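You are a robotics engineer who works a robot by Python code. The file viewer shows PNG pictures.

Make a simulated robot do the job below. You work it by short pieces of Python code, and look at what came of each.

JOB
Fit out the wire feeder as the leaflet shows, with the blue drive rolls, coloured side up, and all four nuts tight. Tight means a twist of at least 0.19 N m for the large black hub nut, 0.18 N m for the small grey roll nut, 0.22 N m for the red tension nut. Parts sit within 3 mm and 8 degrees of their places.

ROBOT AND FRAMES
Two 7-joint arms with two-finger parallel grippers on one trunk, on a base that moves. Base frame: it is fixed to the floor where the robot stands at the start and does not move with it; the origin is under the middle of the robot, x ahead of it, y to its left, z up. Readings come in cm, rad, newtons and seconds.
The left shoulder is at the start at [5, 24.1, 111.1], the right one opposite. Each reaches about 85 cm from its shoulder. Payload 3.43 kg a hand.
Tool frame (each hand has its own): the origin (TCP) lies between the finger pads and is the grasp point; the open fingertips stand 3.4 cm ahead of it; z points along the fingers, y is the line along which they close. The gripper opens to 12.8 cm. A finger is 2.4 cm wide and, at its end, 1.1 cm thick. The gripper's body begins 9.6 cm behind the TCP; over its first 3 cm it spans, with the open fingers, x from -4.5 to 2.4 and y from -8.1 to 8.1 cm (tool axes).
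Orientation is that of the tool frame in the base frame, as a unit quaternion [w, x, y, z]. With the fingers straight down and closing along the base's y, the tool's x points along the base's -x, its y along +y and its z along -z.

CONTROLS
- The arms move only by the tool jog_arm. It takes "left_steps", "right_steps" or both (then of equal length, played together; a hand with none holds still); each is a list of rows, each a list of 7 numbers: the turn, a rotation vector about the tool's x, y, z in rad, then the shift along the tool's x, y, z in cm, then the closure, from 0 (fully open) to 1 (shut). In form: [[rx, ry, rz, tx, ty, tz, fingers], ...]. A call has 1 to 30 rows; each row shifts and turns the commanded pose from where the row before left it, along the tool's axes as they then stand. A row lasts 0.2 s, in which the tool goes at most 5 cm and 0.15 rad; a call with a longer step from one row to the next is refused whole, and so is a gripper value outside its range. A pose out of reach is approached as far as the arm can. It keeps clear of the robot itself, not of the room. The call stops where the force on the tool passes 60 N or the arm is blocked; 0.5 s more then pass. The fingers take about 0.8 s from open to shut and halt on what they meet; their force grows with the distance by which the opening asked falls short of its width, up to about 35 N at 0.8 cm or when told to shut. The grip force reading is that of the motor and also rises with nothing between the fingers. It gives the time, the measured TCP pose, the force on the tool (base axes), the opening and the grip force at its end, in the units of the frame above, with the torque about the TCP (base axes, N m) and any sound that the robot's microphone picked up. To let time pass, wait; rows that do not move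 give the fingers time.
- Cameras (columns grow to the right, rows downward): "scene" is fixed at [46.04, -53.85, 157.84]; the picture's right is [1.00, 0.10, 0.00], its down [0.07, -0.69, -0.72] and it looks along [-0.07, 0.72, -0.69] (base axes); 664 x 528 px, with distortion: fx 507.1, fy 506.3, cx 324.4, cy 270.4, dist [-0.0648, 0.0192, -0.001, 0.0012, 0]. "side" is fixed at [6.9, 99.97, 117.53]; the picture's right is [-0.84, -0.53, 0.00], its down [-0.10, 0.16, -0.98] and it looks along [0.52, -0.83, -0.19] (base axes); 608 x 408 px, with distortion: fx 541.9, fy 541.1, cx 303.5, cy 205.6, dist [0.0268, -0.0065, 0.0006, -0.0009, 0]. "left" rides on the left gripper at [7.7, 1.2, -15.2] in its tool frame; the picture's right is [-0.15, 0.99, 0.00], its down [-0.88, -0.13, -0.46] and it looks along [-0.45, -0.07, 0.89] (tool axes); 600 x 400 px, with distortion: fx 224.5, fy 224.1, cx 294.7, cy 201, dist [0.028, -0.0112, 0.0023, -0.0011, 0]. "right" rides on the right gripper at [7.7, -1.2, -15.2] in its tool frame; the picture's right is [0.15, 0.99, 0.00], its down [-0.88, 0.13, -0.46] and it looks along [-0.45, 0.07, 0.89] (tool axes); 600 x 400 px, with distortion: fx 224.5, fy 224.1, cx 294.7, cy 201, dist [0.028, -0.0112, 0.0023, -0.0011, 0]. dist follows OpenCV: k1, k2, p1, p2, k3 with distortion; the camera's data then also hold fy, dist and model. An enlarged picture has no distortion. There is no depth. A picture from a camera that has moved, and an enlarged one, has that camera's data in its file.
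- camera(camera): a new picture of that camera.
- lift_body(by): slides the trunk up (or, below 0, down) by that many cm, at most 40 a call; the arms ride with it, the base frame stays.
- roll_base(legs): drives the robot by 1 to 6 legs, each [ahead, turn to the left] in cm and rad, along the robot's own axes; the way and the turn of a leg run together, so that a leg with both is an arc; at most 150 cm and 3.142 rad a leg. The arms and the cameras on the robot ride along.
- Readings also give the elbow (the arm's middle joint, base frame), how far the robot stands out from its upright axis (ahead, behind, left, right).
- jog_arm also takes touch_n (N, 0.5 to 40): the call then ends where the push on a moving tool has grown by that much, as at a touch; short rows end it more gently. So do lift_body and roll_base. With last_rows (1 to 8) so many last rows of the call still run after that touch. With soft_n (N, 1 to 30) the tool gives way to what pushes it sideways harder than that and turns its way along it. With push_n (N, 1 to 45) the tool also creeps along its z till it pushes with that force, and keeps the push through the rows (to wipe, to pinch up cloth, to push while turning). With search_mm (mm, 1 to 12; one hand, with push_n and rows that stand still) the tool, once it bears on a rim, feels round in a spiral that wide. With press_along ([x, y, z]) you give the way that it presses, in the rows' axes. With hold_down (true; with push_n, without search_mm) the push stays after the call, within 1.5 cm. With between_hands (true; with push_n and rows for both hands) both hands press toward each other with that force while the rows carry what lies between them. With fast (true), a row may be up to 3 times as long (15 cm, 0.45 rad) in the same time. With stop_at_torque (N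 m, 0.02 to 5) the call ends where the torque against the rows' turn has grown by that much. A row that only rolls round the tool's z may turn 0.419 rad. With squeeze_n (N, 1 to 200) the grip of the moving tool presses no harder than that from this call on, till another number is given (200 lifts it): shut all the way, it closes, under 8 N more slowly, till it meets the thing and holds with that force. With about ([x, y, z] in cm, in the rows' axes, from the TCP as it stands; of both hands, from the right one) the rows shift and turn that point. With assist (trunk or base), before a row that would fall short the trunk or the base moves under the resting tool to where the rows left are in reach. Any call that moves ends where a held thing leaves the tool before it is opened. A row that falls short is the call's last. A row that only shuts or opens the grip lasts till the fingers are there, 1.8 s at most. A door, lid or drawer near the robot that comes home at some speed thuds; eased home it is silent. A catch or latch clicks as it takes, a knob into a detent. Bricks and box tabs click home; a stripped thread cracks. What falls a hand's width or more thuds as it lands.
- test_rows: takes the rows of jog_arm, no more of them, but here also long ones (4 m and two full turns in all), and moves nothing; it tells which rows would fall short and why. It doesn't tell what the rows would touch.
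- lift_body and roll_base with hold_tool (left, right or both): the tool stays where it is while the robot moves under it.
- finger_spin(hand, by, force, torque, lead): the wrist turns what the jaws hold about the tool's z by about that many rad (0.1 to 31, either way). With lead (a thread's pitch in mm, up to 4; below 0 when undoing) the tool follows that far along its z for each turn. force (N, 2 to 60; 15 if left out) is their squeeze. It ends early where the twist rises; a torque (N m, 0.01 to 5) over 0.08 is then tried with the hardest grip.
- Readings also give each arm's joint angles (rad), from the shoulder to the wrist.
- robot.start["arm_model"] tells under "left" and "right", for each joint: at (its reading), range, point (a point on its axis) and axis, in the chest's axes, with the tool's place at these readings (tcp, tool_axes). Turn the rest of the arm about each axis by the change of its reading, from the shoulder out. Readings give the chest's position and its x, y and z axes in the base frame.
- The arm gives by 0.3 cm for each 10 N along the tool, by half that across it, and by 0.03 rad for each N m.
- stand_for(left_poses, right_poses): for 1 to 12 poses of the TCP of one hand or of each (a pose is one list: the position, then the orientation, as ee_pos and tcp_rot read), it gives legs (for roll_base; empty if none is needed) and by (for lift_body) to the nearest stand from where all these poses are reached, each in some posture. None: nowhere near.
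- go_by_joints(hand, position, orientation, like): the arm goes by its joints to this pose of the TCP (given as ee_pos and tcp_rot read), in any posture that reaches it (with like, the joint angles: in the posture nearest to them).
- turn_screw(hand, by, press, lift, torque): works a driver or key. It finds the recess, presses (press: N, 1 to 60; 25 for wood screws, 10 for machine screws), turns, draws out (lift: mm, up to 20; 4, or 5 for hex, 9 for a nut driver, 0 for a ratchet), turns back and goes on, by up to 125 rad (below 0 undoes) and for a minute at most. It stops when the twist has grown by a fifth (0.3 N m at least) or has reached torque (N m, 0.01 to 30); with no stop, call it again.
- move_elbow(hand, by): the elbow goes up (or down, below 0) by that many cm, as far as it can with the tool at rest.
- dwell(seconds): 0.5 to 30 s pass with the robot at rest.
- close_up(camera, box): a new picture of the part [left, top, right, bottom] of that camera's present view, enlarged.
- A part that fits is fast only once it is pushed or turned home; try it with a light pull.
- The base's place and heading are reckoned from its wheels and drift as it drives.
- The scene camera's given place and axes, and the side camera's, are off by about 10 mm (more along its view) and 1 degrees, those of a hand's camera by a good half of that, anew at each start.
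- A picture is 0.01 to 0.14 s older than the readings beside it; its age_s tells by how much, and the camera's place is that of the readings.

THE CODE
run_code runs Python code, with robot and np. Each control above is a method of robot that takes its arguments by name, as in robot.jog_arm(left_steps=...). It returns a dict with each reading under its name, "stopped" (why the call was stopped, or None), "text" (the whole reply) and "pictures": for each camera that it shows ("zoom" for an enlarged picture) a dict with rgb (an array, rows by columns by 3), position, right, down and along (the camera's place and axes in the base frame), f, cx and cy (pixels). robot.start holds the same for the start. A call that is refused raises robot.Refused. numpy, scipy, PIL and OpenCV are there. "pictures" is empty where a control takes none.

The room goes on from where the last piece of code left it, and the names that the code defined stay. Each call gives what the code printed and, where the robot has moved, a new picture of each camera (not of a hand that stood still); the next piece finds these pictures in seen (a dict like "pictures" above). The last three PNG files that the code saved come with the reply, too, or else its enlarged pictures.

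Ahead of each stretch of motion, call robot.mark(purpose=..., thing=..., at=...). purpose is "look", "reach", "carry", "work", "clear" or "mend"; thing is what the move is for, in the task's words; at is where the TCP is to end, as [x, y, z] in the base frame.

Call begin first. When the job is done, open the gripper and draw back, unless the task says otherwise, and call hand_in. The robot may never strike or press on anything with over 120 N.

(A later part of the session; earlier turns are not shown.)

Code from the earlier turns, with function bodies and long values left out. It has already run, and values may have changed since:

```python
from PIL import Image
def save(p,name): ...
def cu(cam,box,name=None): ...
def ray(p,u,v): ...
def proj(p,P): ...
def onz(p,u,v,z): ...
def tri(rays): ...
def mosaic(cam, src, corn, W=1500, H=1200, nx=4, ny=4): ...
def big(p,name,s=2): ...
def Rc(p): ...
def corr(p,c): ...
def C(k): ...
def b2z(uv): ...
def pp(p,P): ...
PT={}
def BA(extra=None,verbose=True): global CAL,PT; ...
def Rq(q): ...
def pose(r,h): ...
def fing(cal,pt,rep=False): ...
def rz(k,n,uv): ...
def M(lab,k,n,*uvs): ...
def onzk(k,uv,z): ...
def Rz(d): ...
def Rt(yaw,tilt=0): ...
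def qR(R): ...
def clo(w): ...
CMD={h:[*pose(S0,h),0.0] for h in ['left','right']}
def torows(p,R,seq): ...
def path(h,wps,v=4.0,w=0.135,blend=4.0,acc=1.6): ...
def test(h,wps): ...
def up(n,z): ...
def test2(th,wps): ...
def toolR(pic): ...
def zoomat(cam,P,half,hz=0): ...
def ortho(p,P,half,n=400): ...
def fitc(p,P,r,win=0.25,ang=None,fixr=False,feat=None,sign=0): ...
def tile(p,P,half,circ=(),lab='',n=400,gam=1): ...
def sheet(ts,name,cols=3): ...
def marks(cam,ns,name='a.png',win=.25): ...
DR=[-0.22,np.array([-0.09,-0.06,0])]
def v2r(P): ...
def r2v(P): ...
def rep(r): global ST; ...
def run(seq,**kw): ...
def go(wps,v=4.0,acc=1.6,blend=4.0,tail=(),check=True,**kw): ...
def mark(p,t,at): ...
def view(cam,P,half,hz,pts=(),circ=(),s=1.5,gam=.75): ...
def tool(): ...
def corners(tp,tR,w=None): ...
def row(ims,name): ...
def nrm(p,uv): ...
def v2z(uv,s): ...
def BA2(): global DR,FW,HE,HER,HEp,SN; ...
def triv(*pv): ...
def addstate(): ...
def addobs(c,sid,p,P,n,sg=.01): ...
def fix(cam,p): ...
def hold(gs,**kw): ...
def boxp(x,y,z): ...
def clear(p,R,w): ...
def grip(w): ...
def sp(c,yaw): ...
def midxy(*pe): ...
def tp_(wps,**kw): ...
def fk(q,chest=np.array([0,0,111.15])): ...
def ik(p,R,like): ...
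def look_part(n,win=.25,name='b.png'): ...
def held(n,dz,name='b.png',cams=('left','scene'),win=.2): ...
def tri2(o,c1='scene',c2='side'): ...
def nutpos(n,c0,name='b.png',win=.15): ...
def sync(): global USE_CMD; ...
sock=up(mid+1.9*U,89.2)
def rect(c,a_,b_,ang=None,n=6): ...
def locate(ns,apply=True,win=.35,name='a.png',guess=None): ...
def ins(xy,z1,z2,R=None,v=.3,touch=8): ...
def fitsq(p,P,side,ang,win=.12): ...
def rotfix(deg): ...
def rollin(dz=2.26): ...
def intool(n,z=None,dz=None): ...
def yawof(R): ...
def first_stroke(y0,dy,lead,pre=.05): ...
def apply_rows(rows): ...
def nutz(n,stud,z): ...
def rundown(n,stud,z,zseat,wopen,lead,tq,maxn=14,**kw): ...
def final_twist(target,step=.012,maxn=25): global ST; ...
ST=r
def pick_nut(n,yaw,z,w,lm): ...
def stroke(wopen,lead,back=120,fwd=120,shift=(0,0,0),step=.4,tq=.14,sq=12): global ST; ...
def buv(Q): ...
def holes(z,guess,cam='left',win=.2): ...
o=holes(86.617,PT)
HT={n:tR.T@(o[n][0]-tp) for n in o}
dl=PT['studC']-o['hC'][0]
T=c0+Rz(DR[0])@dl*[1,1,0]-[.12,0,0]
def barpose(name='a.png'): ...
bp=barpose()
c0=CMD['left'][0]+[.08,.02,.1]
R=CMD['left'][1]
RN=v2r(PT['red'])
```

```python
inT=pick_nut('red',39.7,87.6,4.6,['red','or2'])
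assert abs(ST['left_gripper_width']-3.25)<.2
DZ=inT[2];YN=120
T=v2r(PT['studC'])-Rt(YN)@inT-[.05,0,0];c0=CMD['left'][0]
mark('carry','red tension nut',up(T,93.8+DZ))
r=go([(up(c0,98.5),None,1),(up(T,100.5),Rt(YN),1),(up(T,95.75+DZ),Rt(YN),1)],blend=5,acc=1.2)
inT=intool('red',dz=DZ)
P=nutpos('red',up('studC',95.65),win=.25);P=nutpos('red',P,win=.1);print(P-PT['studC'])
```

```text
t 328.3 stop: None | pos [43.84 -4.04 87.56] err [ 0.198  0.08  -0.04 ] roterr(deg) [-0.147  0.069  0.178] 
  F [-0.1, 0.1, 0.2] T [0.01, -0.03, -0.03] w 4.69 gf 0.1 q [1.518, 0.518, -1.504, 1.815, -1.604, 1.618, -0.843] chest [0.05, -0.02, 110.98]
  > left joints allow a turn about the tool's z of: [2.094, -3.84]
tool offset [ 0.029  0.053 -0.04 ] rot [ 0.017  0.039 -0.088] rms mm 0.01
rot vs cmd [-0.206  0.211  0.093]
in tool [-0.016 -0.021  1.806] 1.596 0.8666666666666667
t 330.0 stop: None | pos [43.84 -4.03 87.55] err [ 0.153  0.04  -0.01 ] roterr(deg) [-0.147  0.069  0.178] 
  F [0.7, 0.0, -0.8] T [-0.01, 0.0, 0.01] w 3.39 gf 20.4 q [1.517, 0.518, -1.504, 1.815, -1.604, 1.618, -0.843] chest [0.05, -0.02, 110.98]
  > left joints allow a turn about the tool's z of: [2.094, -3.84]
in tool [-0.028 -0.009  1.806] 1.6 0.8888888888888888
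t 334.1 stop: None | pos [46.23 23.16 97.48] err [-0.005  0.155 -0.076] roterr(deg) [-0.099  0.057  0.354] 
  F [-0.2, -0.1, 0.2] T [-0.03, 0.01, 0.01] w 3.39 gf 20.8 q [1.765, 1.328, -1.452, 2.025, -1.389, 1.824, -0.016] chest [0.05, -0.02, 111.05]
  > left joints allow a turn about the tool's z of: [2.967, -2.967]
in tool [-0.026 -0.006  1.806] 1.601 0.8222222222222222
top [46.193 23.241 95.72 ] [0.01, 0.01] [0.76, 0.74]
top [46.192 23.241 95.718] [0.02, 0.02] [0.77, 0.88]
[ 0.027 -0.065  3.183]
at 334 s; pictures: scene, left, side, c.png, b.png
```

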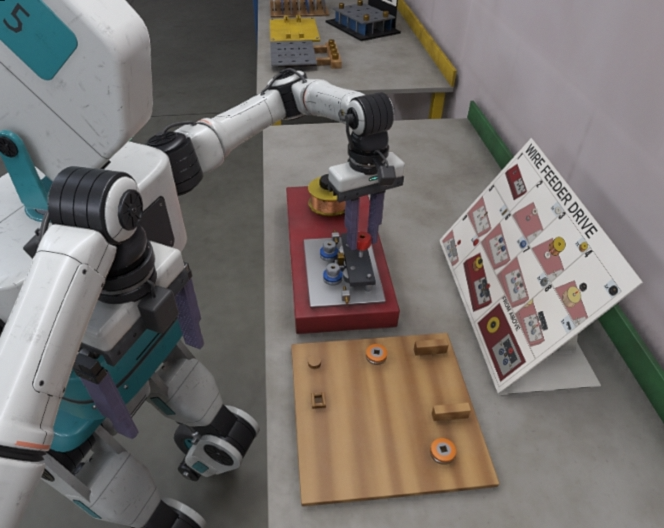

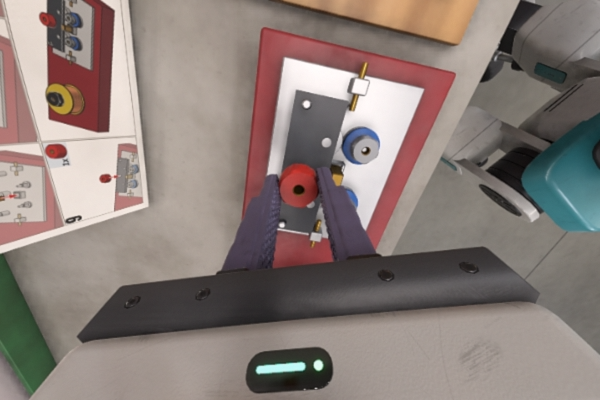

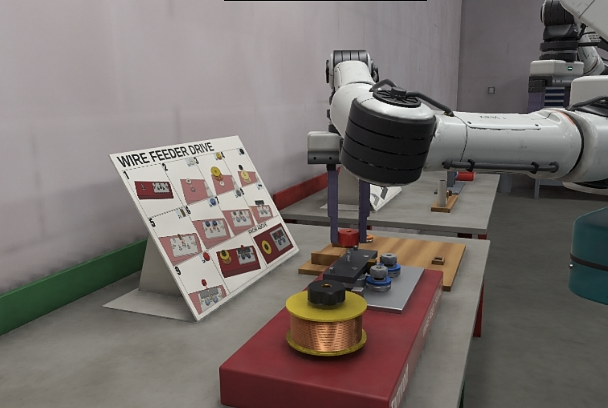

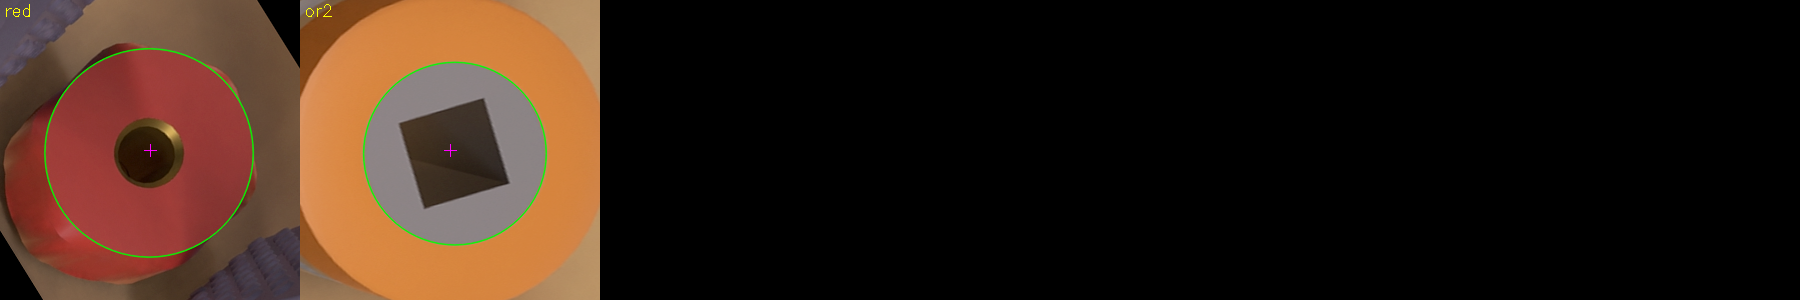

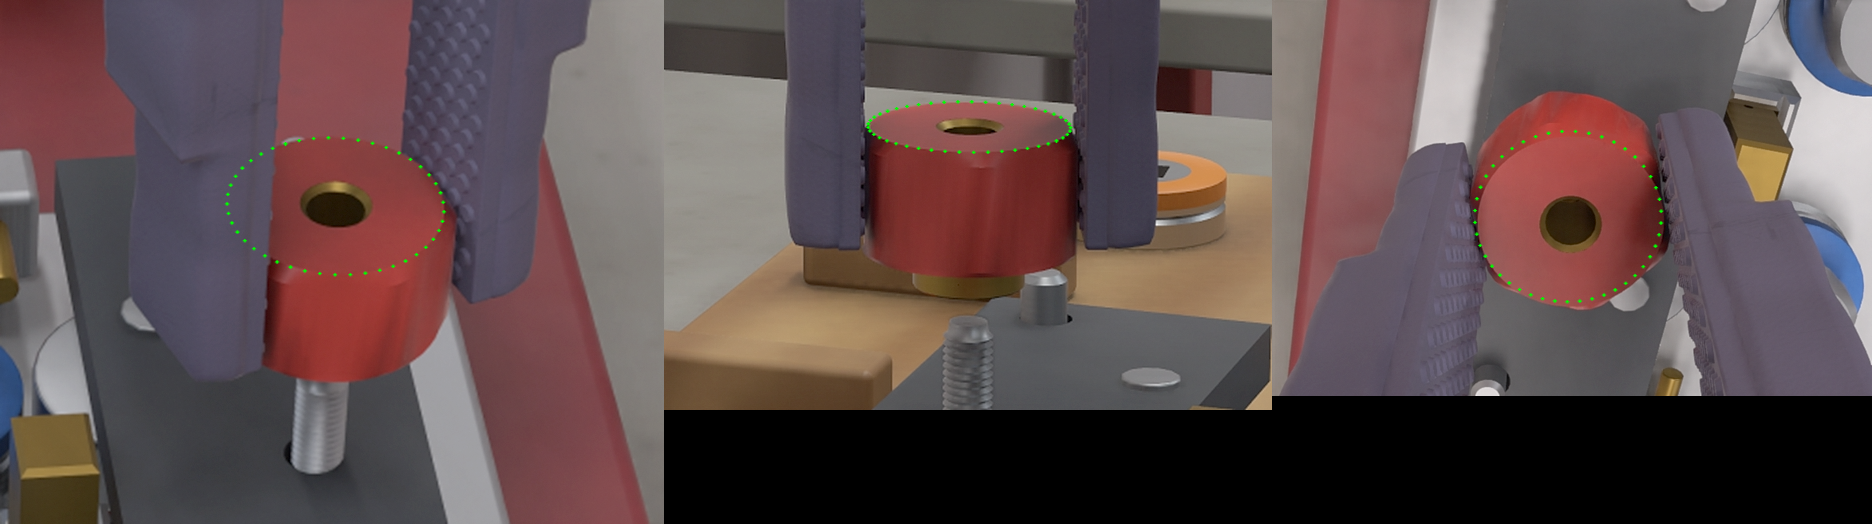

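```python
CMD['left'][0]=v2r(P)-CMD['left'][1]@inT
c0=CMD['left'][0]+[-.015,.05,0]
r=ins(c0,c0[2]-.2,93.35+DZ,v=.2,touch=5)
P=nutpos('red',up('studC',r['left_ee_pos'][2]-DZ+.03),win=.12);print(P-PT['studC'])
```

```text
t 336.9 stop: stopped in row 12 (left hand): the force on the tool changed by as much as was asked; the commanded pose now lies on the row's line, as far along as the tool got | pos [46.28 23.18 95.59] err [-0.017  0.187  0.434] roterr(deg) [-0.099  0.057  0.354] 
  F [0.2, -0.4, 0.2] T [0.01, -0.01, 0.01] w 3.39 gf 20.7 q [1.723, 1.344, -1.466, 2.044, -1.421, 1.778, -0.019] chest [0.05, -0.03, 111.05]
  > left joints allow a turn about the tool's z of: [2.967, -2.967]
  > stopped in row 12 (left hand): the force on the tool changed by as much as was asked; the commanded pose now lies on the row's line, as far along as the tool got
top [46.165 23.286 93.833] [0.01, 0.01] [0.74, 0.84]
[ 0.001 -0.02   1.298]
at 337 s; pictures: scene, left, side, b.png
```

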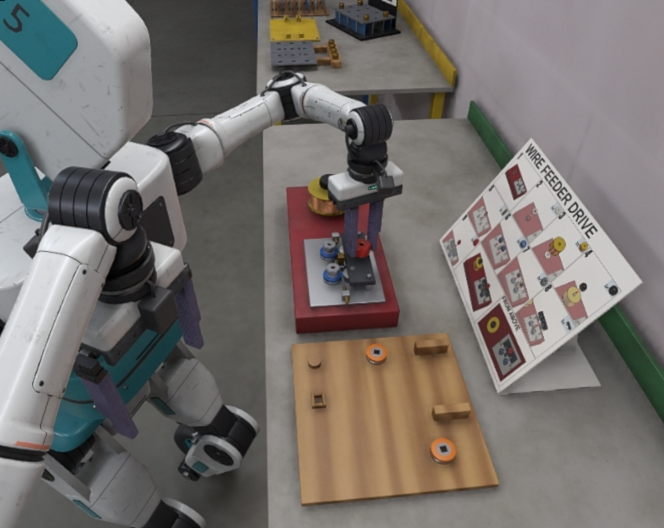

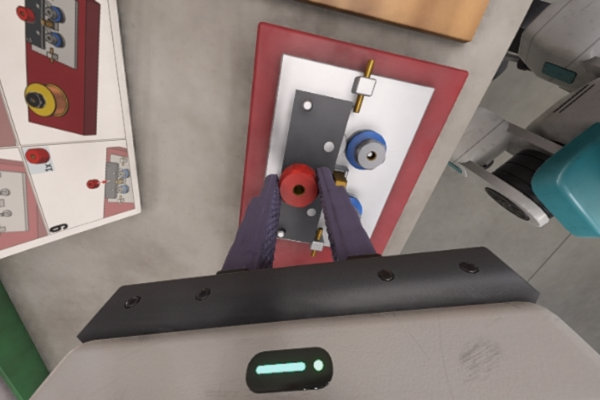

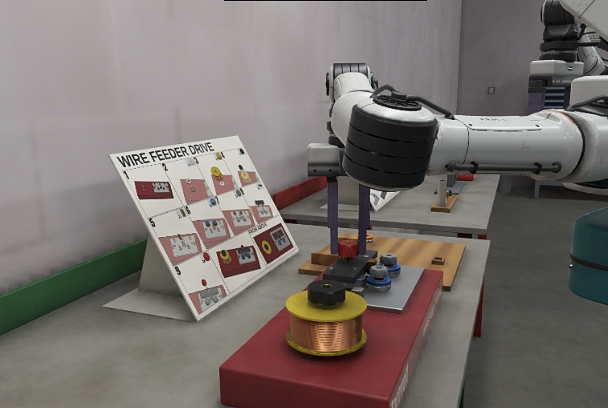

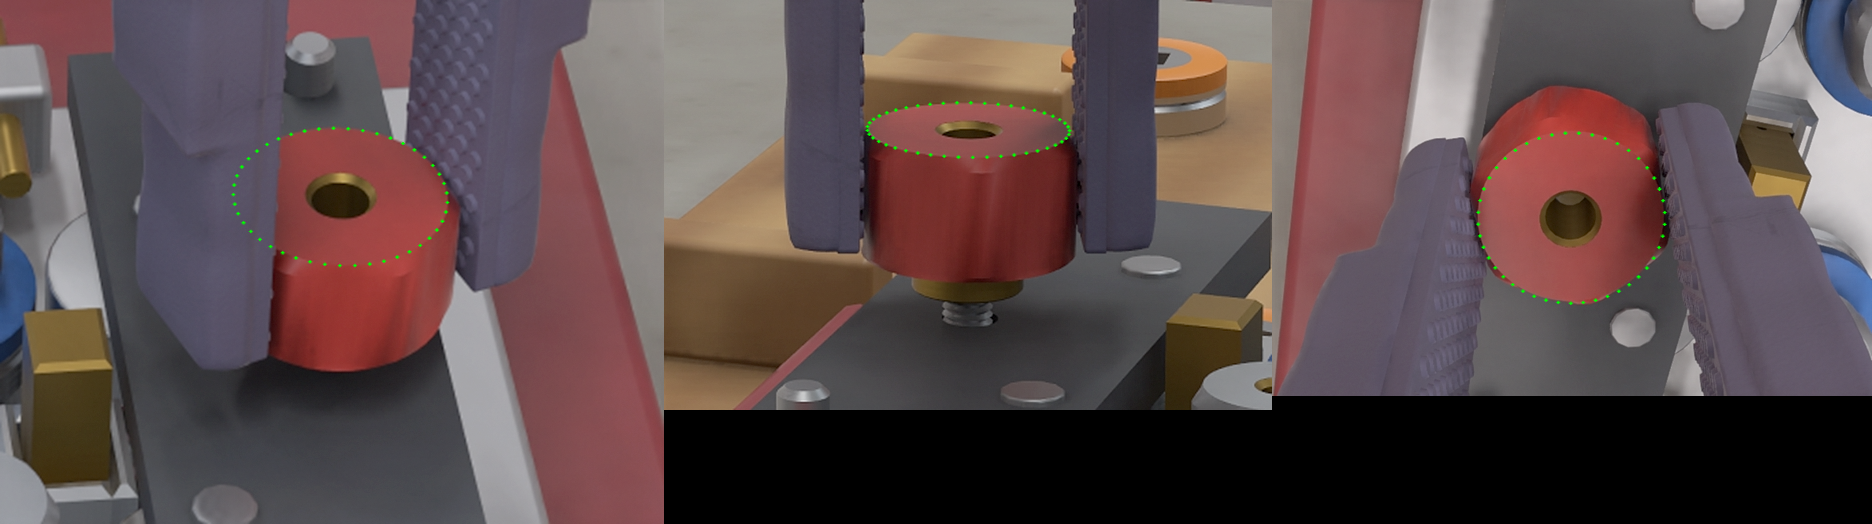

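```python
mark('work','red tension nut',up(CMD['left'][0],93.34+DZ))
r=robot.finger_spin(hand='left',by=31,force=15,torque=0.33,lead=1.25);rep(r)
USE_CMD=False
P=nutpos('red',up('studC',93.36),win=.12)
```

```text
t 406.7 stop: the twist at the wrist rose to the torque asked for | pos [46.3  23.19 95.05] err [ 0.003  0.197 -0.54 ] roterr(deg) [ 0.059  0.102 45.636] 
  F [1.3, -0.1, 0.2] T [0.02, 0.04, 0.0] w 5.26 gf 0.1 q [0.981, 1.216, -0.613, 2.047, -1.567, 2.011, 0.792] chest [0.05, -0.02, 111.05]
  > fingers rolled: 25.325
  > strokes: 12
  > stopped: the twist at the wrist rose to the torque asked for
top [46.168 23.3   93.329] [0.0, 0.0] [0.54, 0.51]
at 407 s; pictures: scene, left, side, b.png
```

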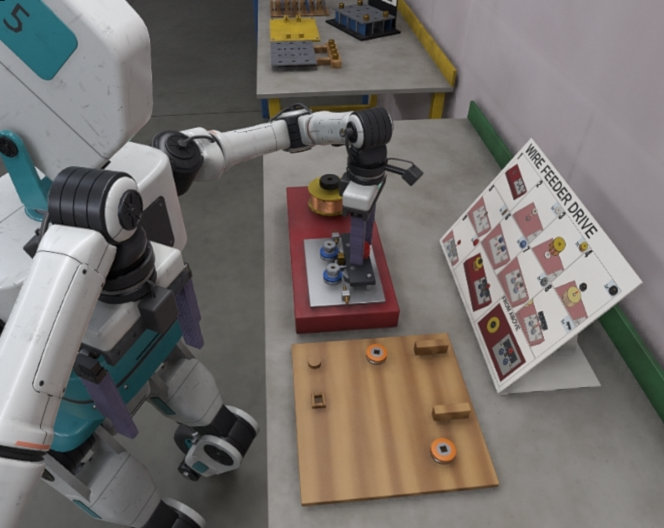

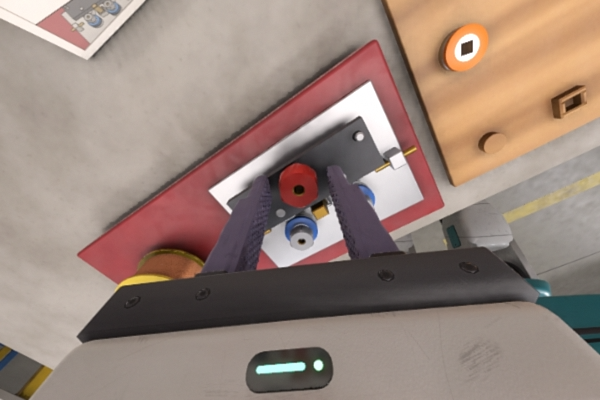

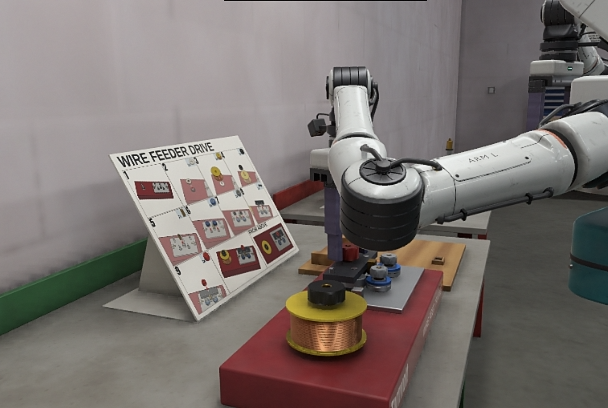

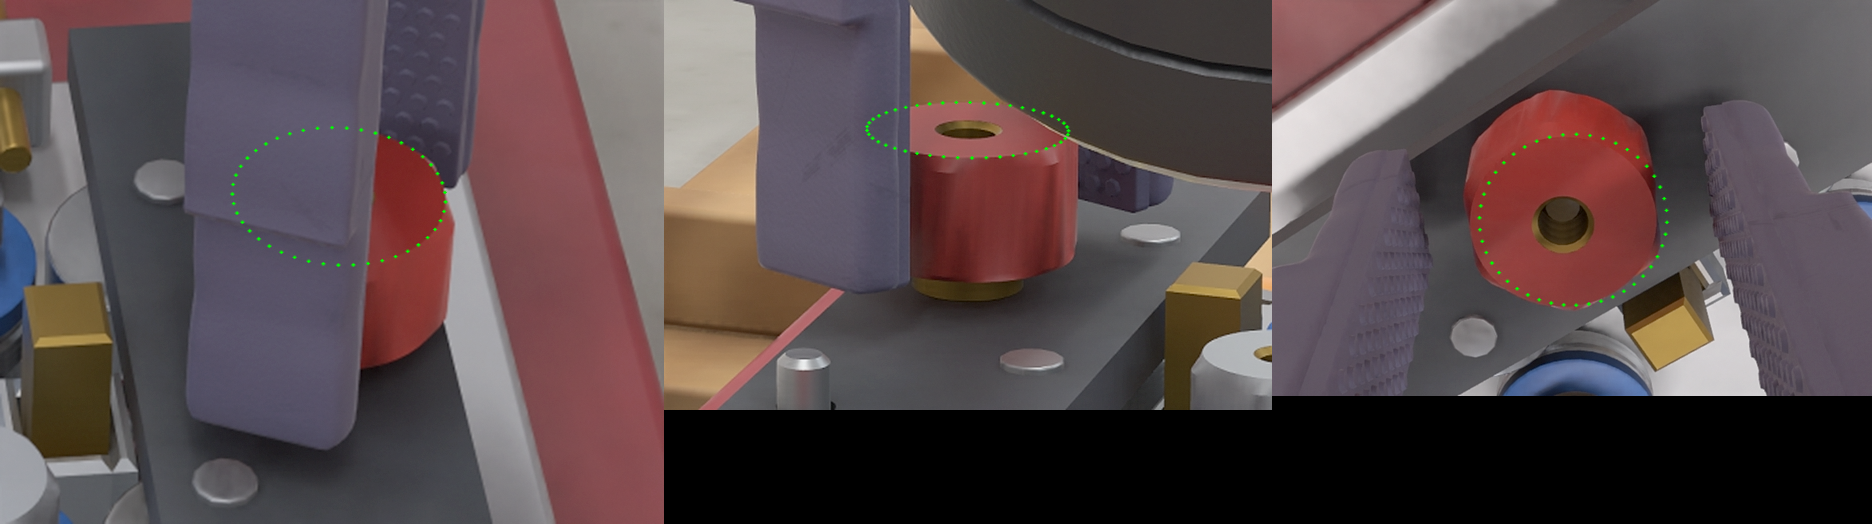

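```python
print(ST['left_elbow']);sync();c0=CMD['left'][0].copy()
E=np.array([37,14,108.])
mark('clear','red tension nut',E)
r=go([(up(c0,101),None,clo(6.5)),(E,Rt(140),0)],blend=3,acc=1.2)
vs=[view(c,up(sock,90),10,2,s=1.4)[1] for c in['scene','side']];row(vs,'a.png')
vs=[view(c,up('spin',90.5),7,4,s=1.4)[1] for c in['scene','side']];row(vs,'c.png')
for n,s,z in[('black','spin',94.69),('greyA','studL',91.34),('greyB','studR',91.34),('red','studC',93.33)]: print(n,end=' ');nutpos(n,up(s,z),name='x.png',win=.1)
for n in['or1','or2']: print(n,fitc(zoomat('scene',PT[n],2.5),PT[n],1.1,.2)[0]-PT[n])
import os;os.remove('x.png')
Image.fromarray(view('left',up(sock,90),11,2,s=2)[1]).save('b.png')
```

```text
[30.9, 45.6, 105.87]
sync [46.297 22.993 95.05 ] 165.54645020246036
t 409.0 stop: None | pos [ 36.94  14.06 107.95] err [-0.06  0.06 -0.05] roterr(deg) [ 0.147  0.068 -0.093] 
  F [0.2, -0.9, 0.5] T [0.03, 0.0, -0.01] w 12.61 gf 0.1 q [2.066, 1.045, -1.374, 2.129, -0.993, 1.943, 0.829] chest [0.06, 0.11, 111.16]
  > left joints allow a turn about the tool's z of: [3.84, -2.269]
black top [38.076 44.584 94.689] [0.0, 0.0] [0.64, 0.93]
greyA top [39.637 25.604 91.345] [0.01, 0.01] [0.83, 0.91]
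greyB top [40.935 18.749 91.34 ] [0.01, 0.01] [0.91, 0.87]
red top [46.164 23.288 93.33 ] [0.01, 0.01] [0.96, 0.94]
or1 [0.002 0.001 0.   ]
or2 [ 0.001 -0.003  0.   ]
at 409 s; pictures: scene, left, side, a.png, c.png, b.png
```

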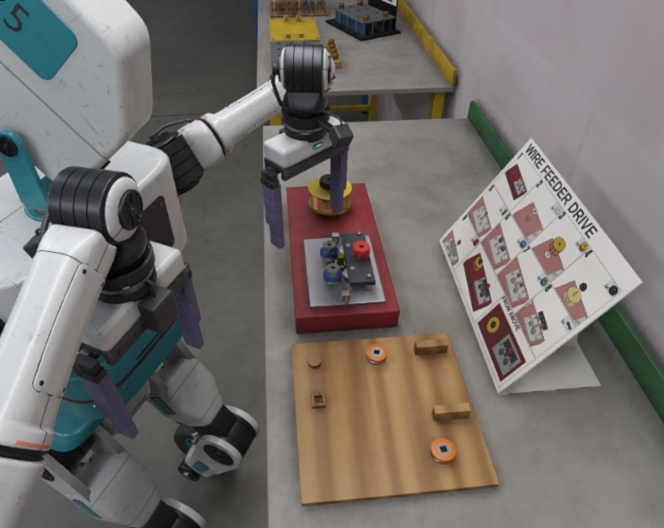

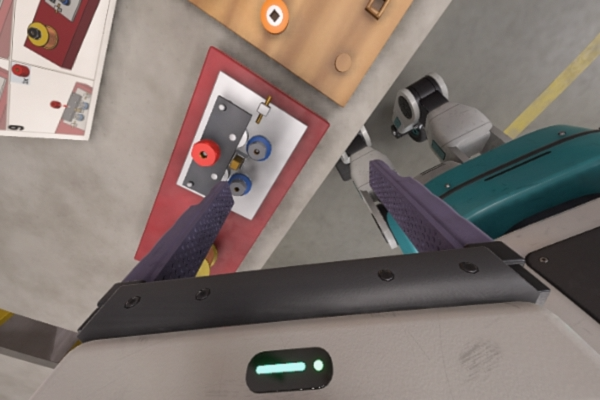

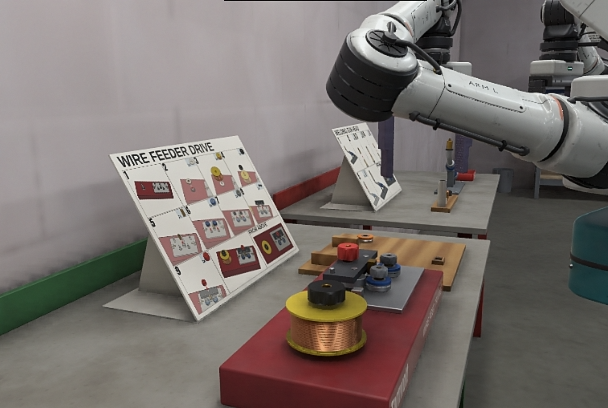

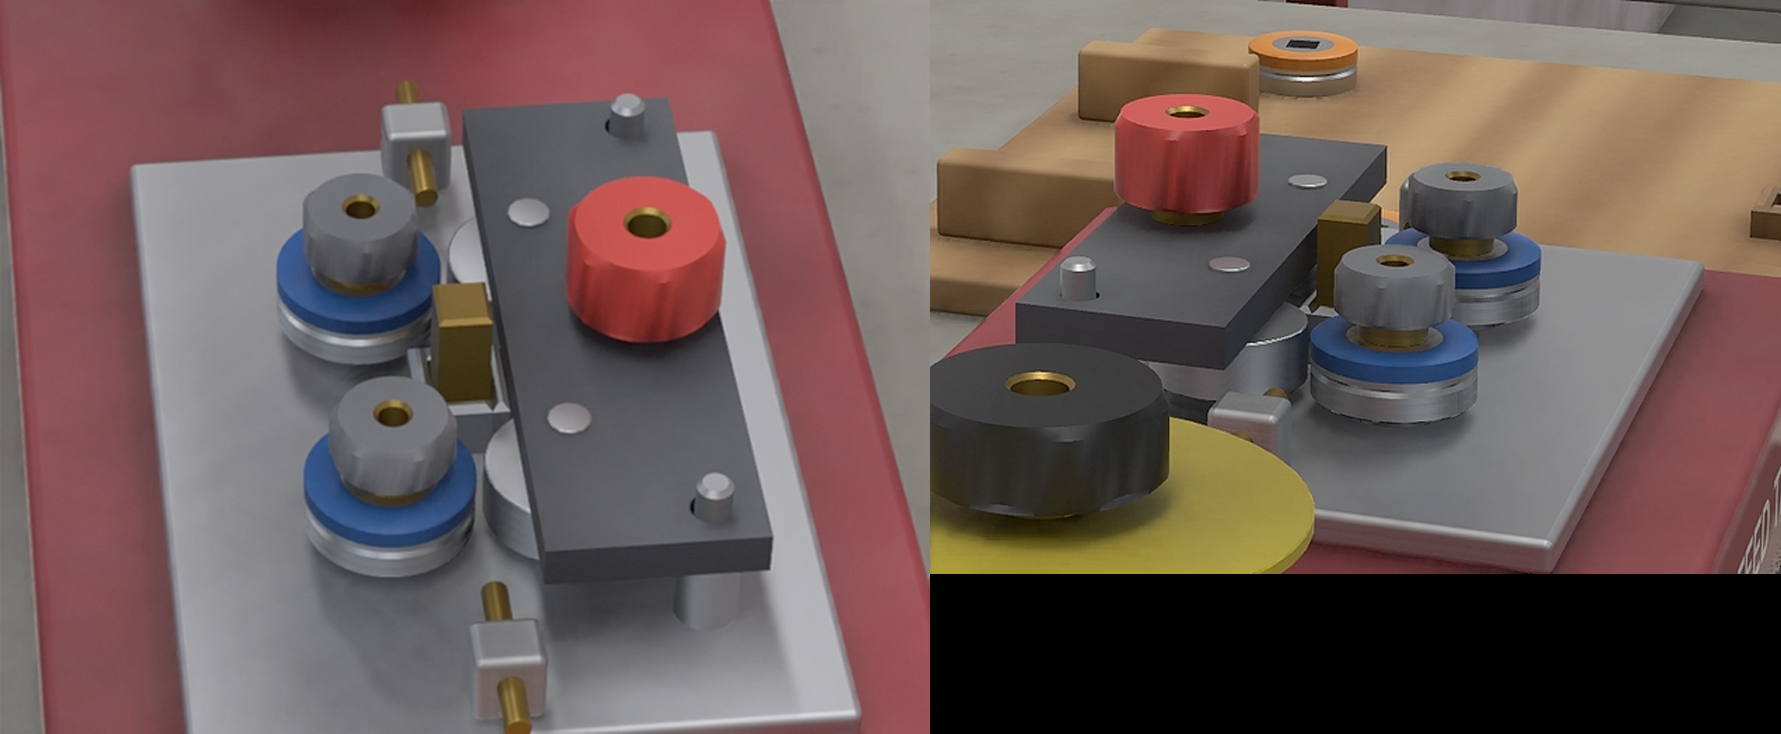

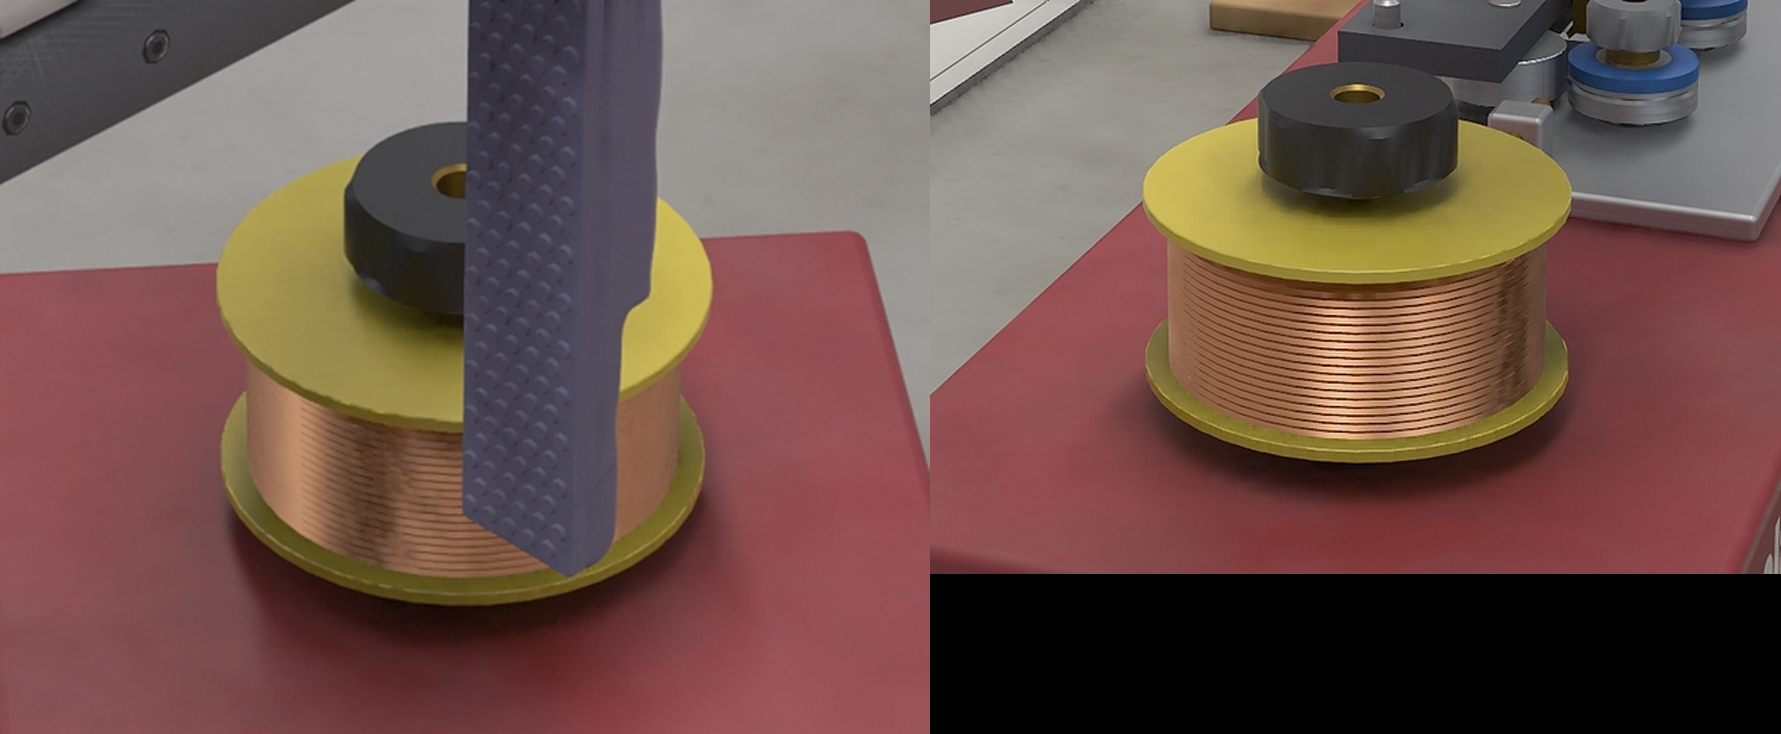

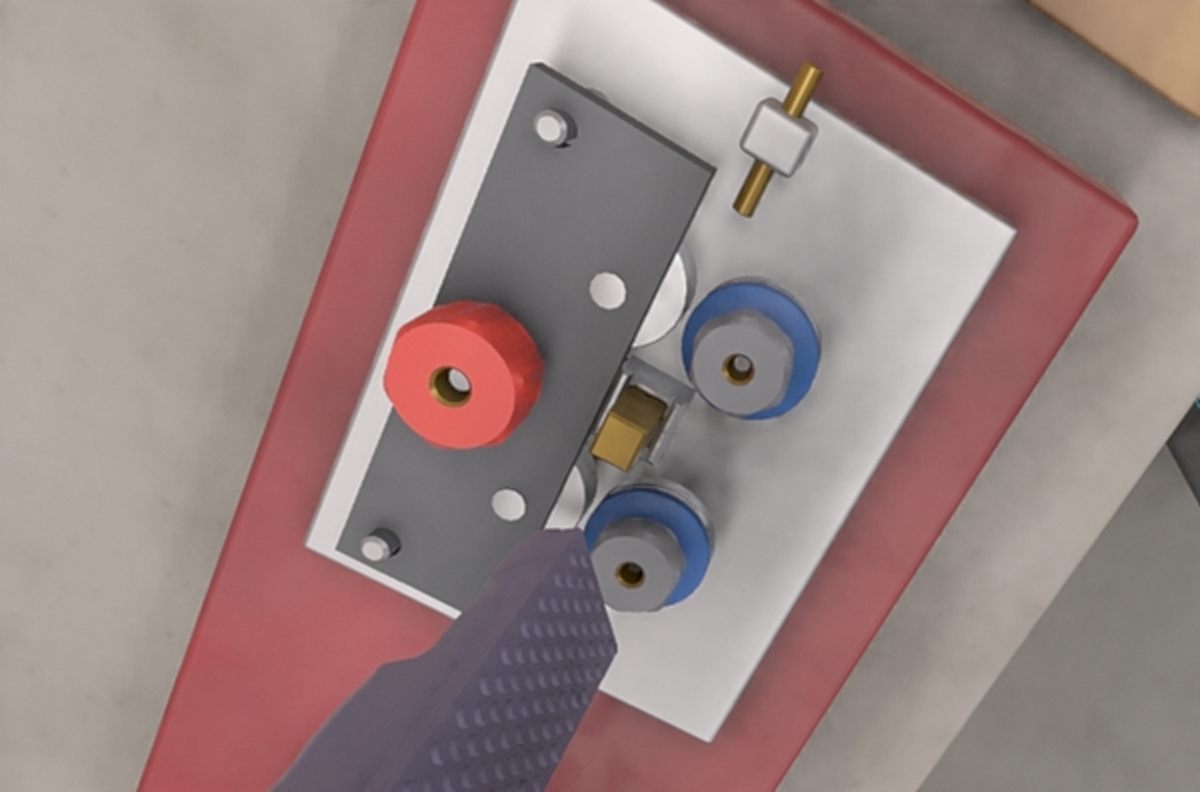

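Request:
hand_in()

```text
Handed in.
```

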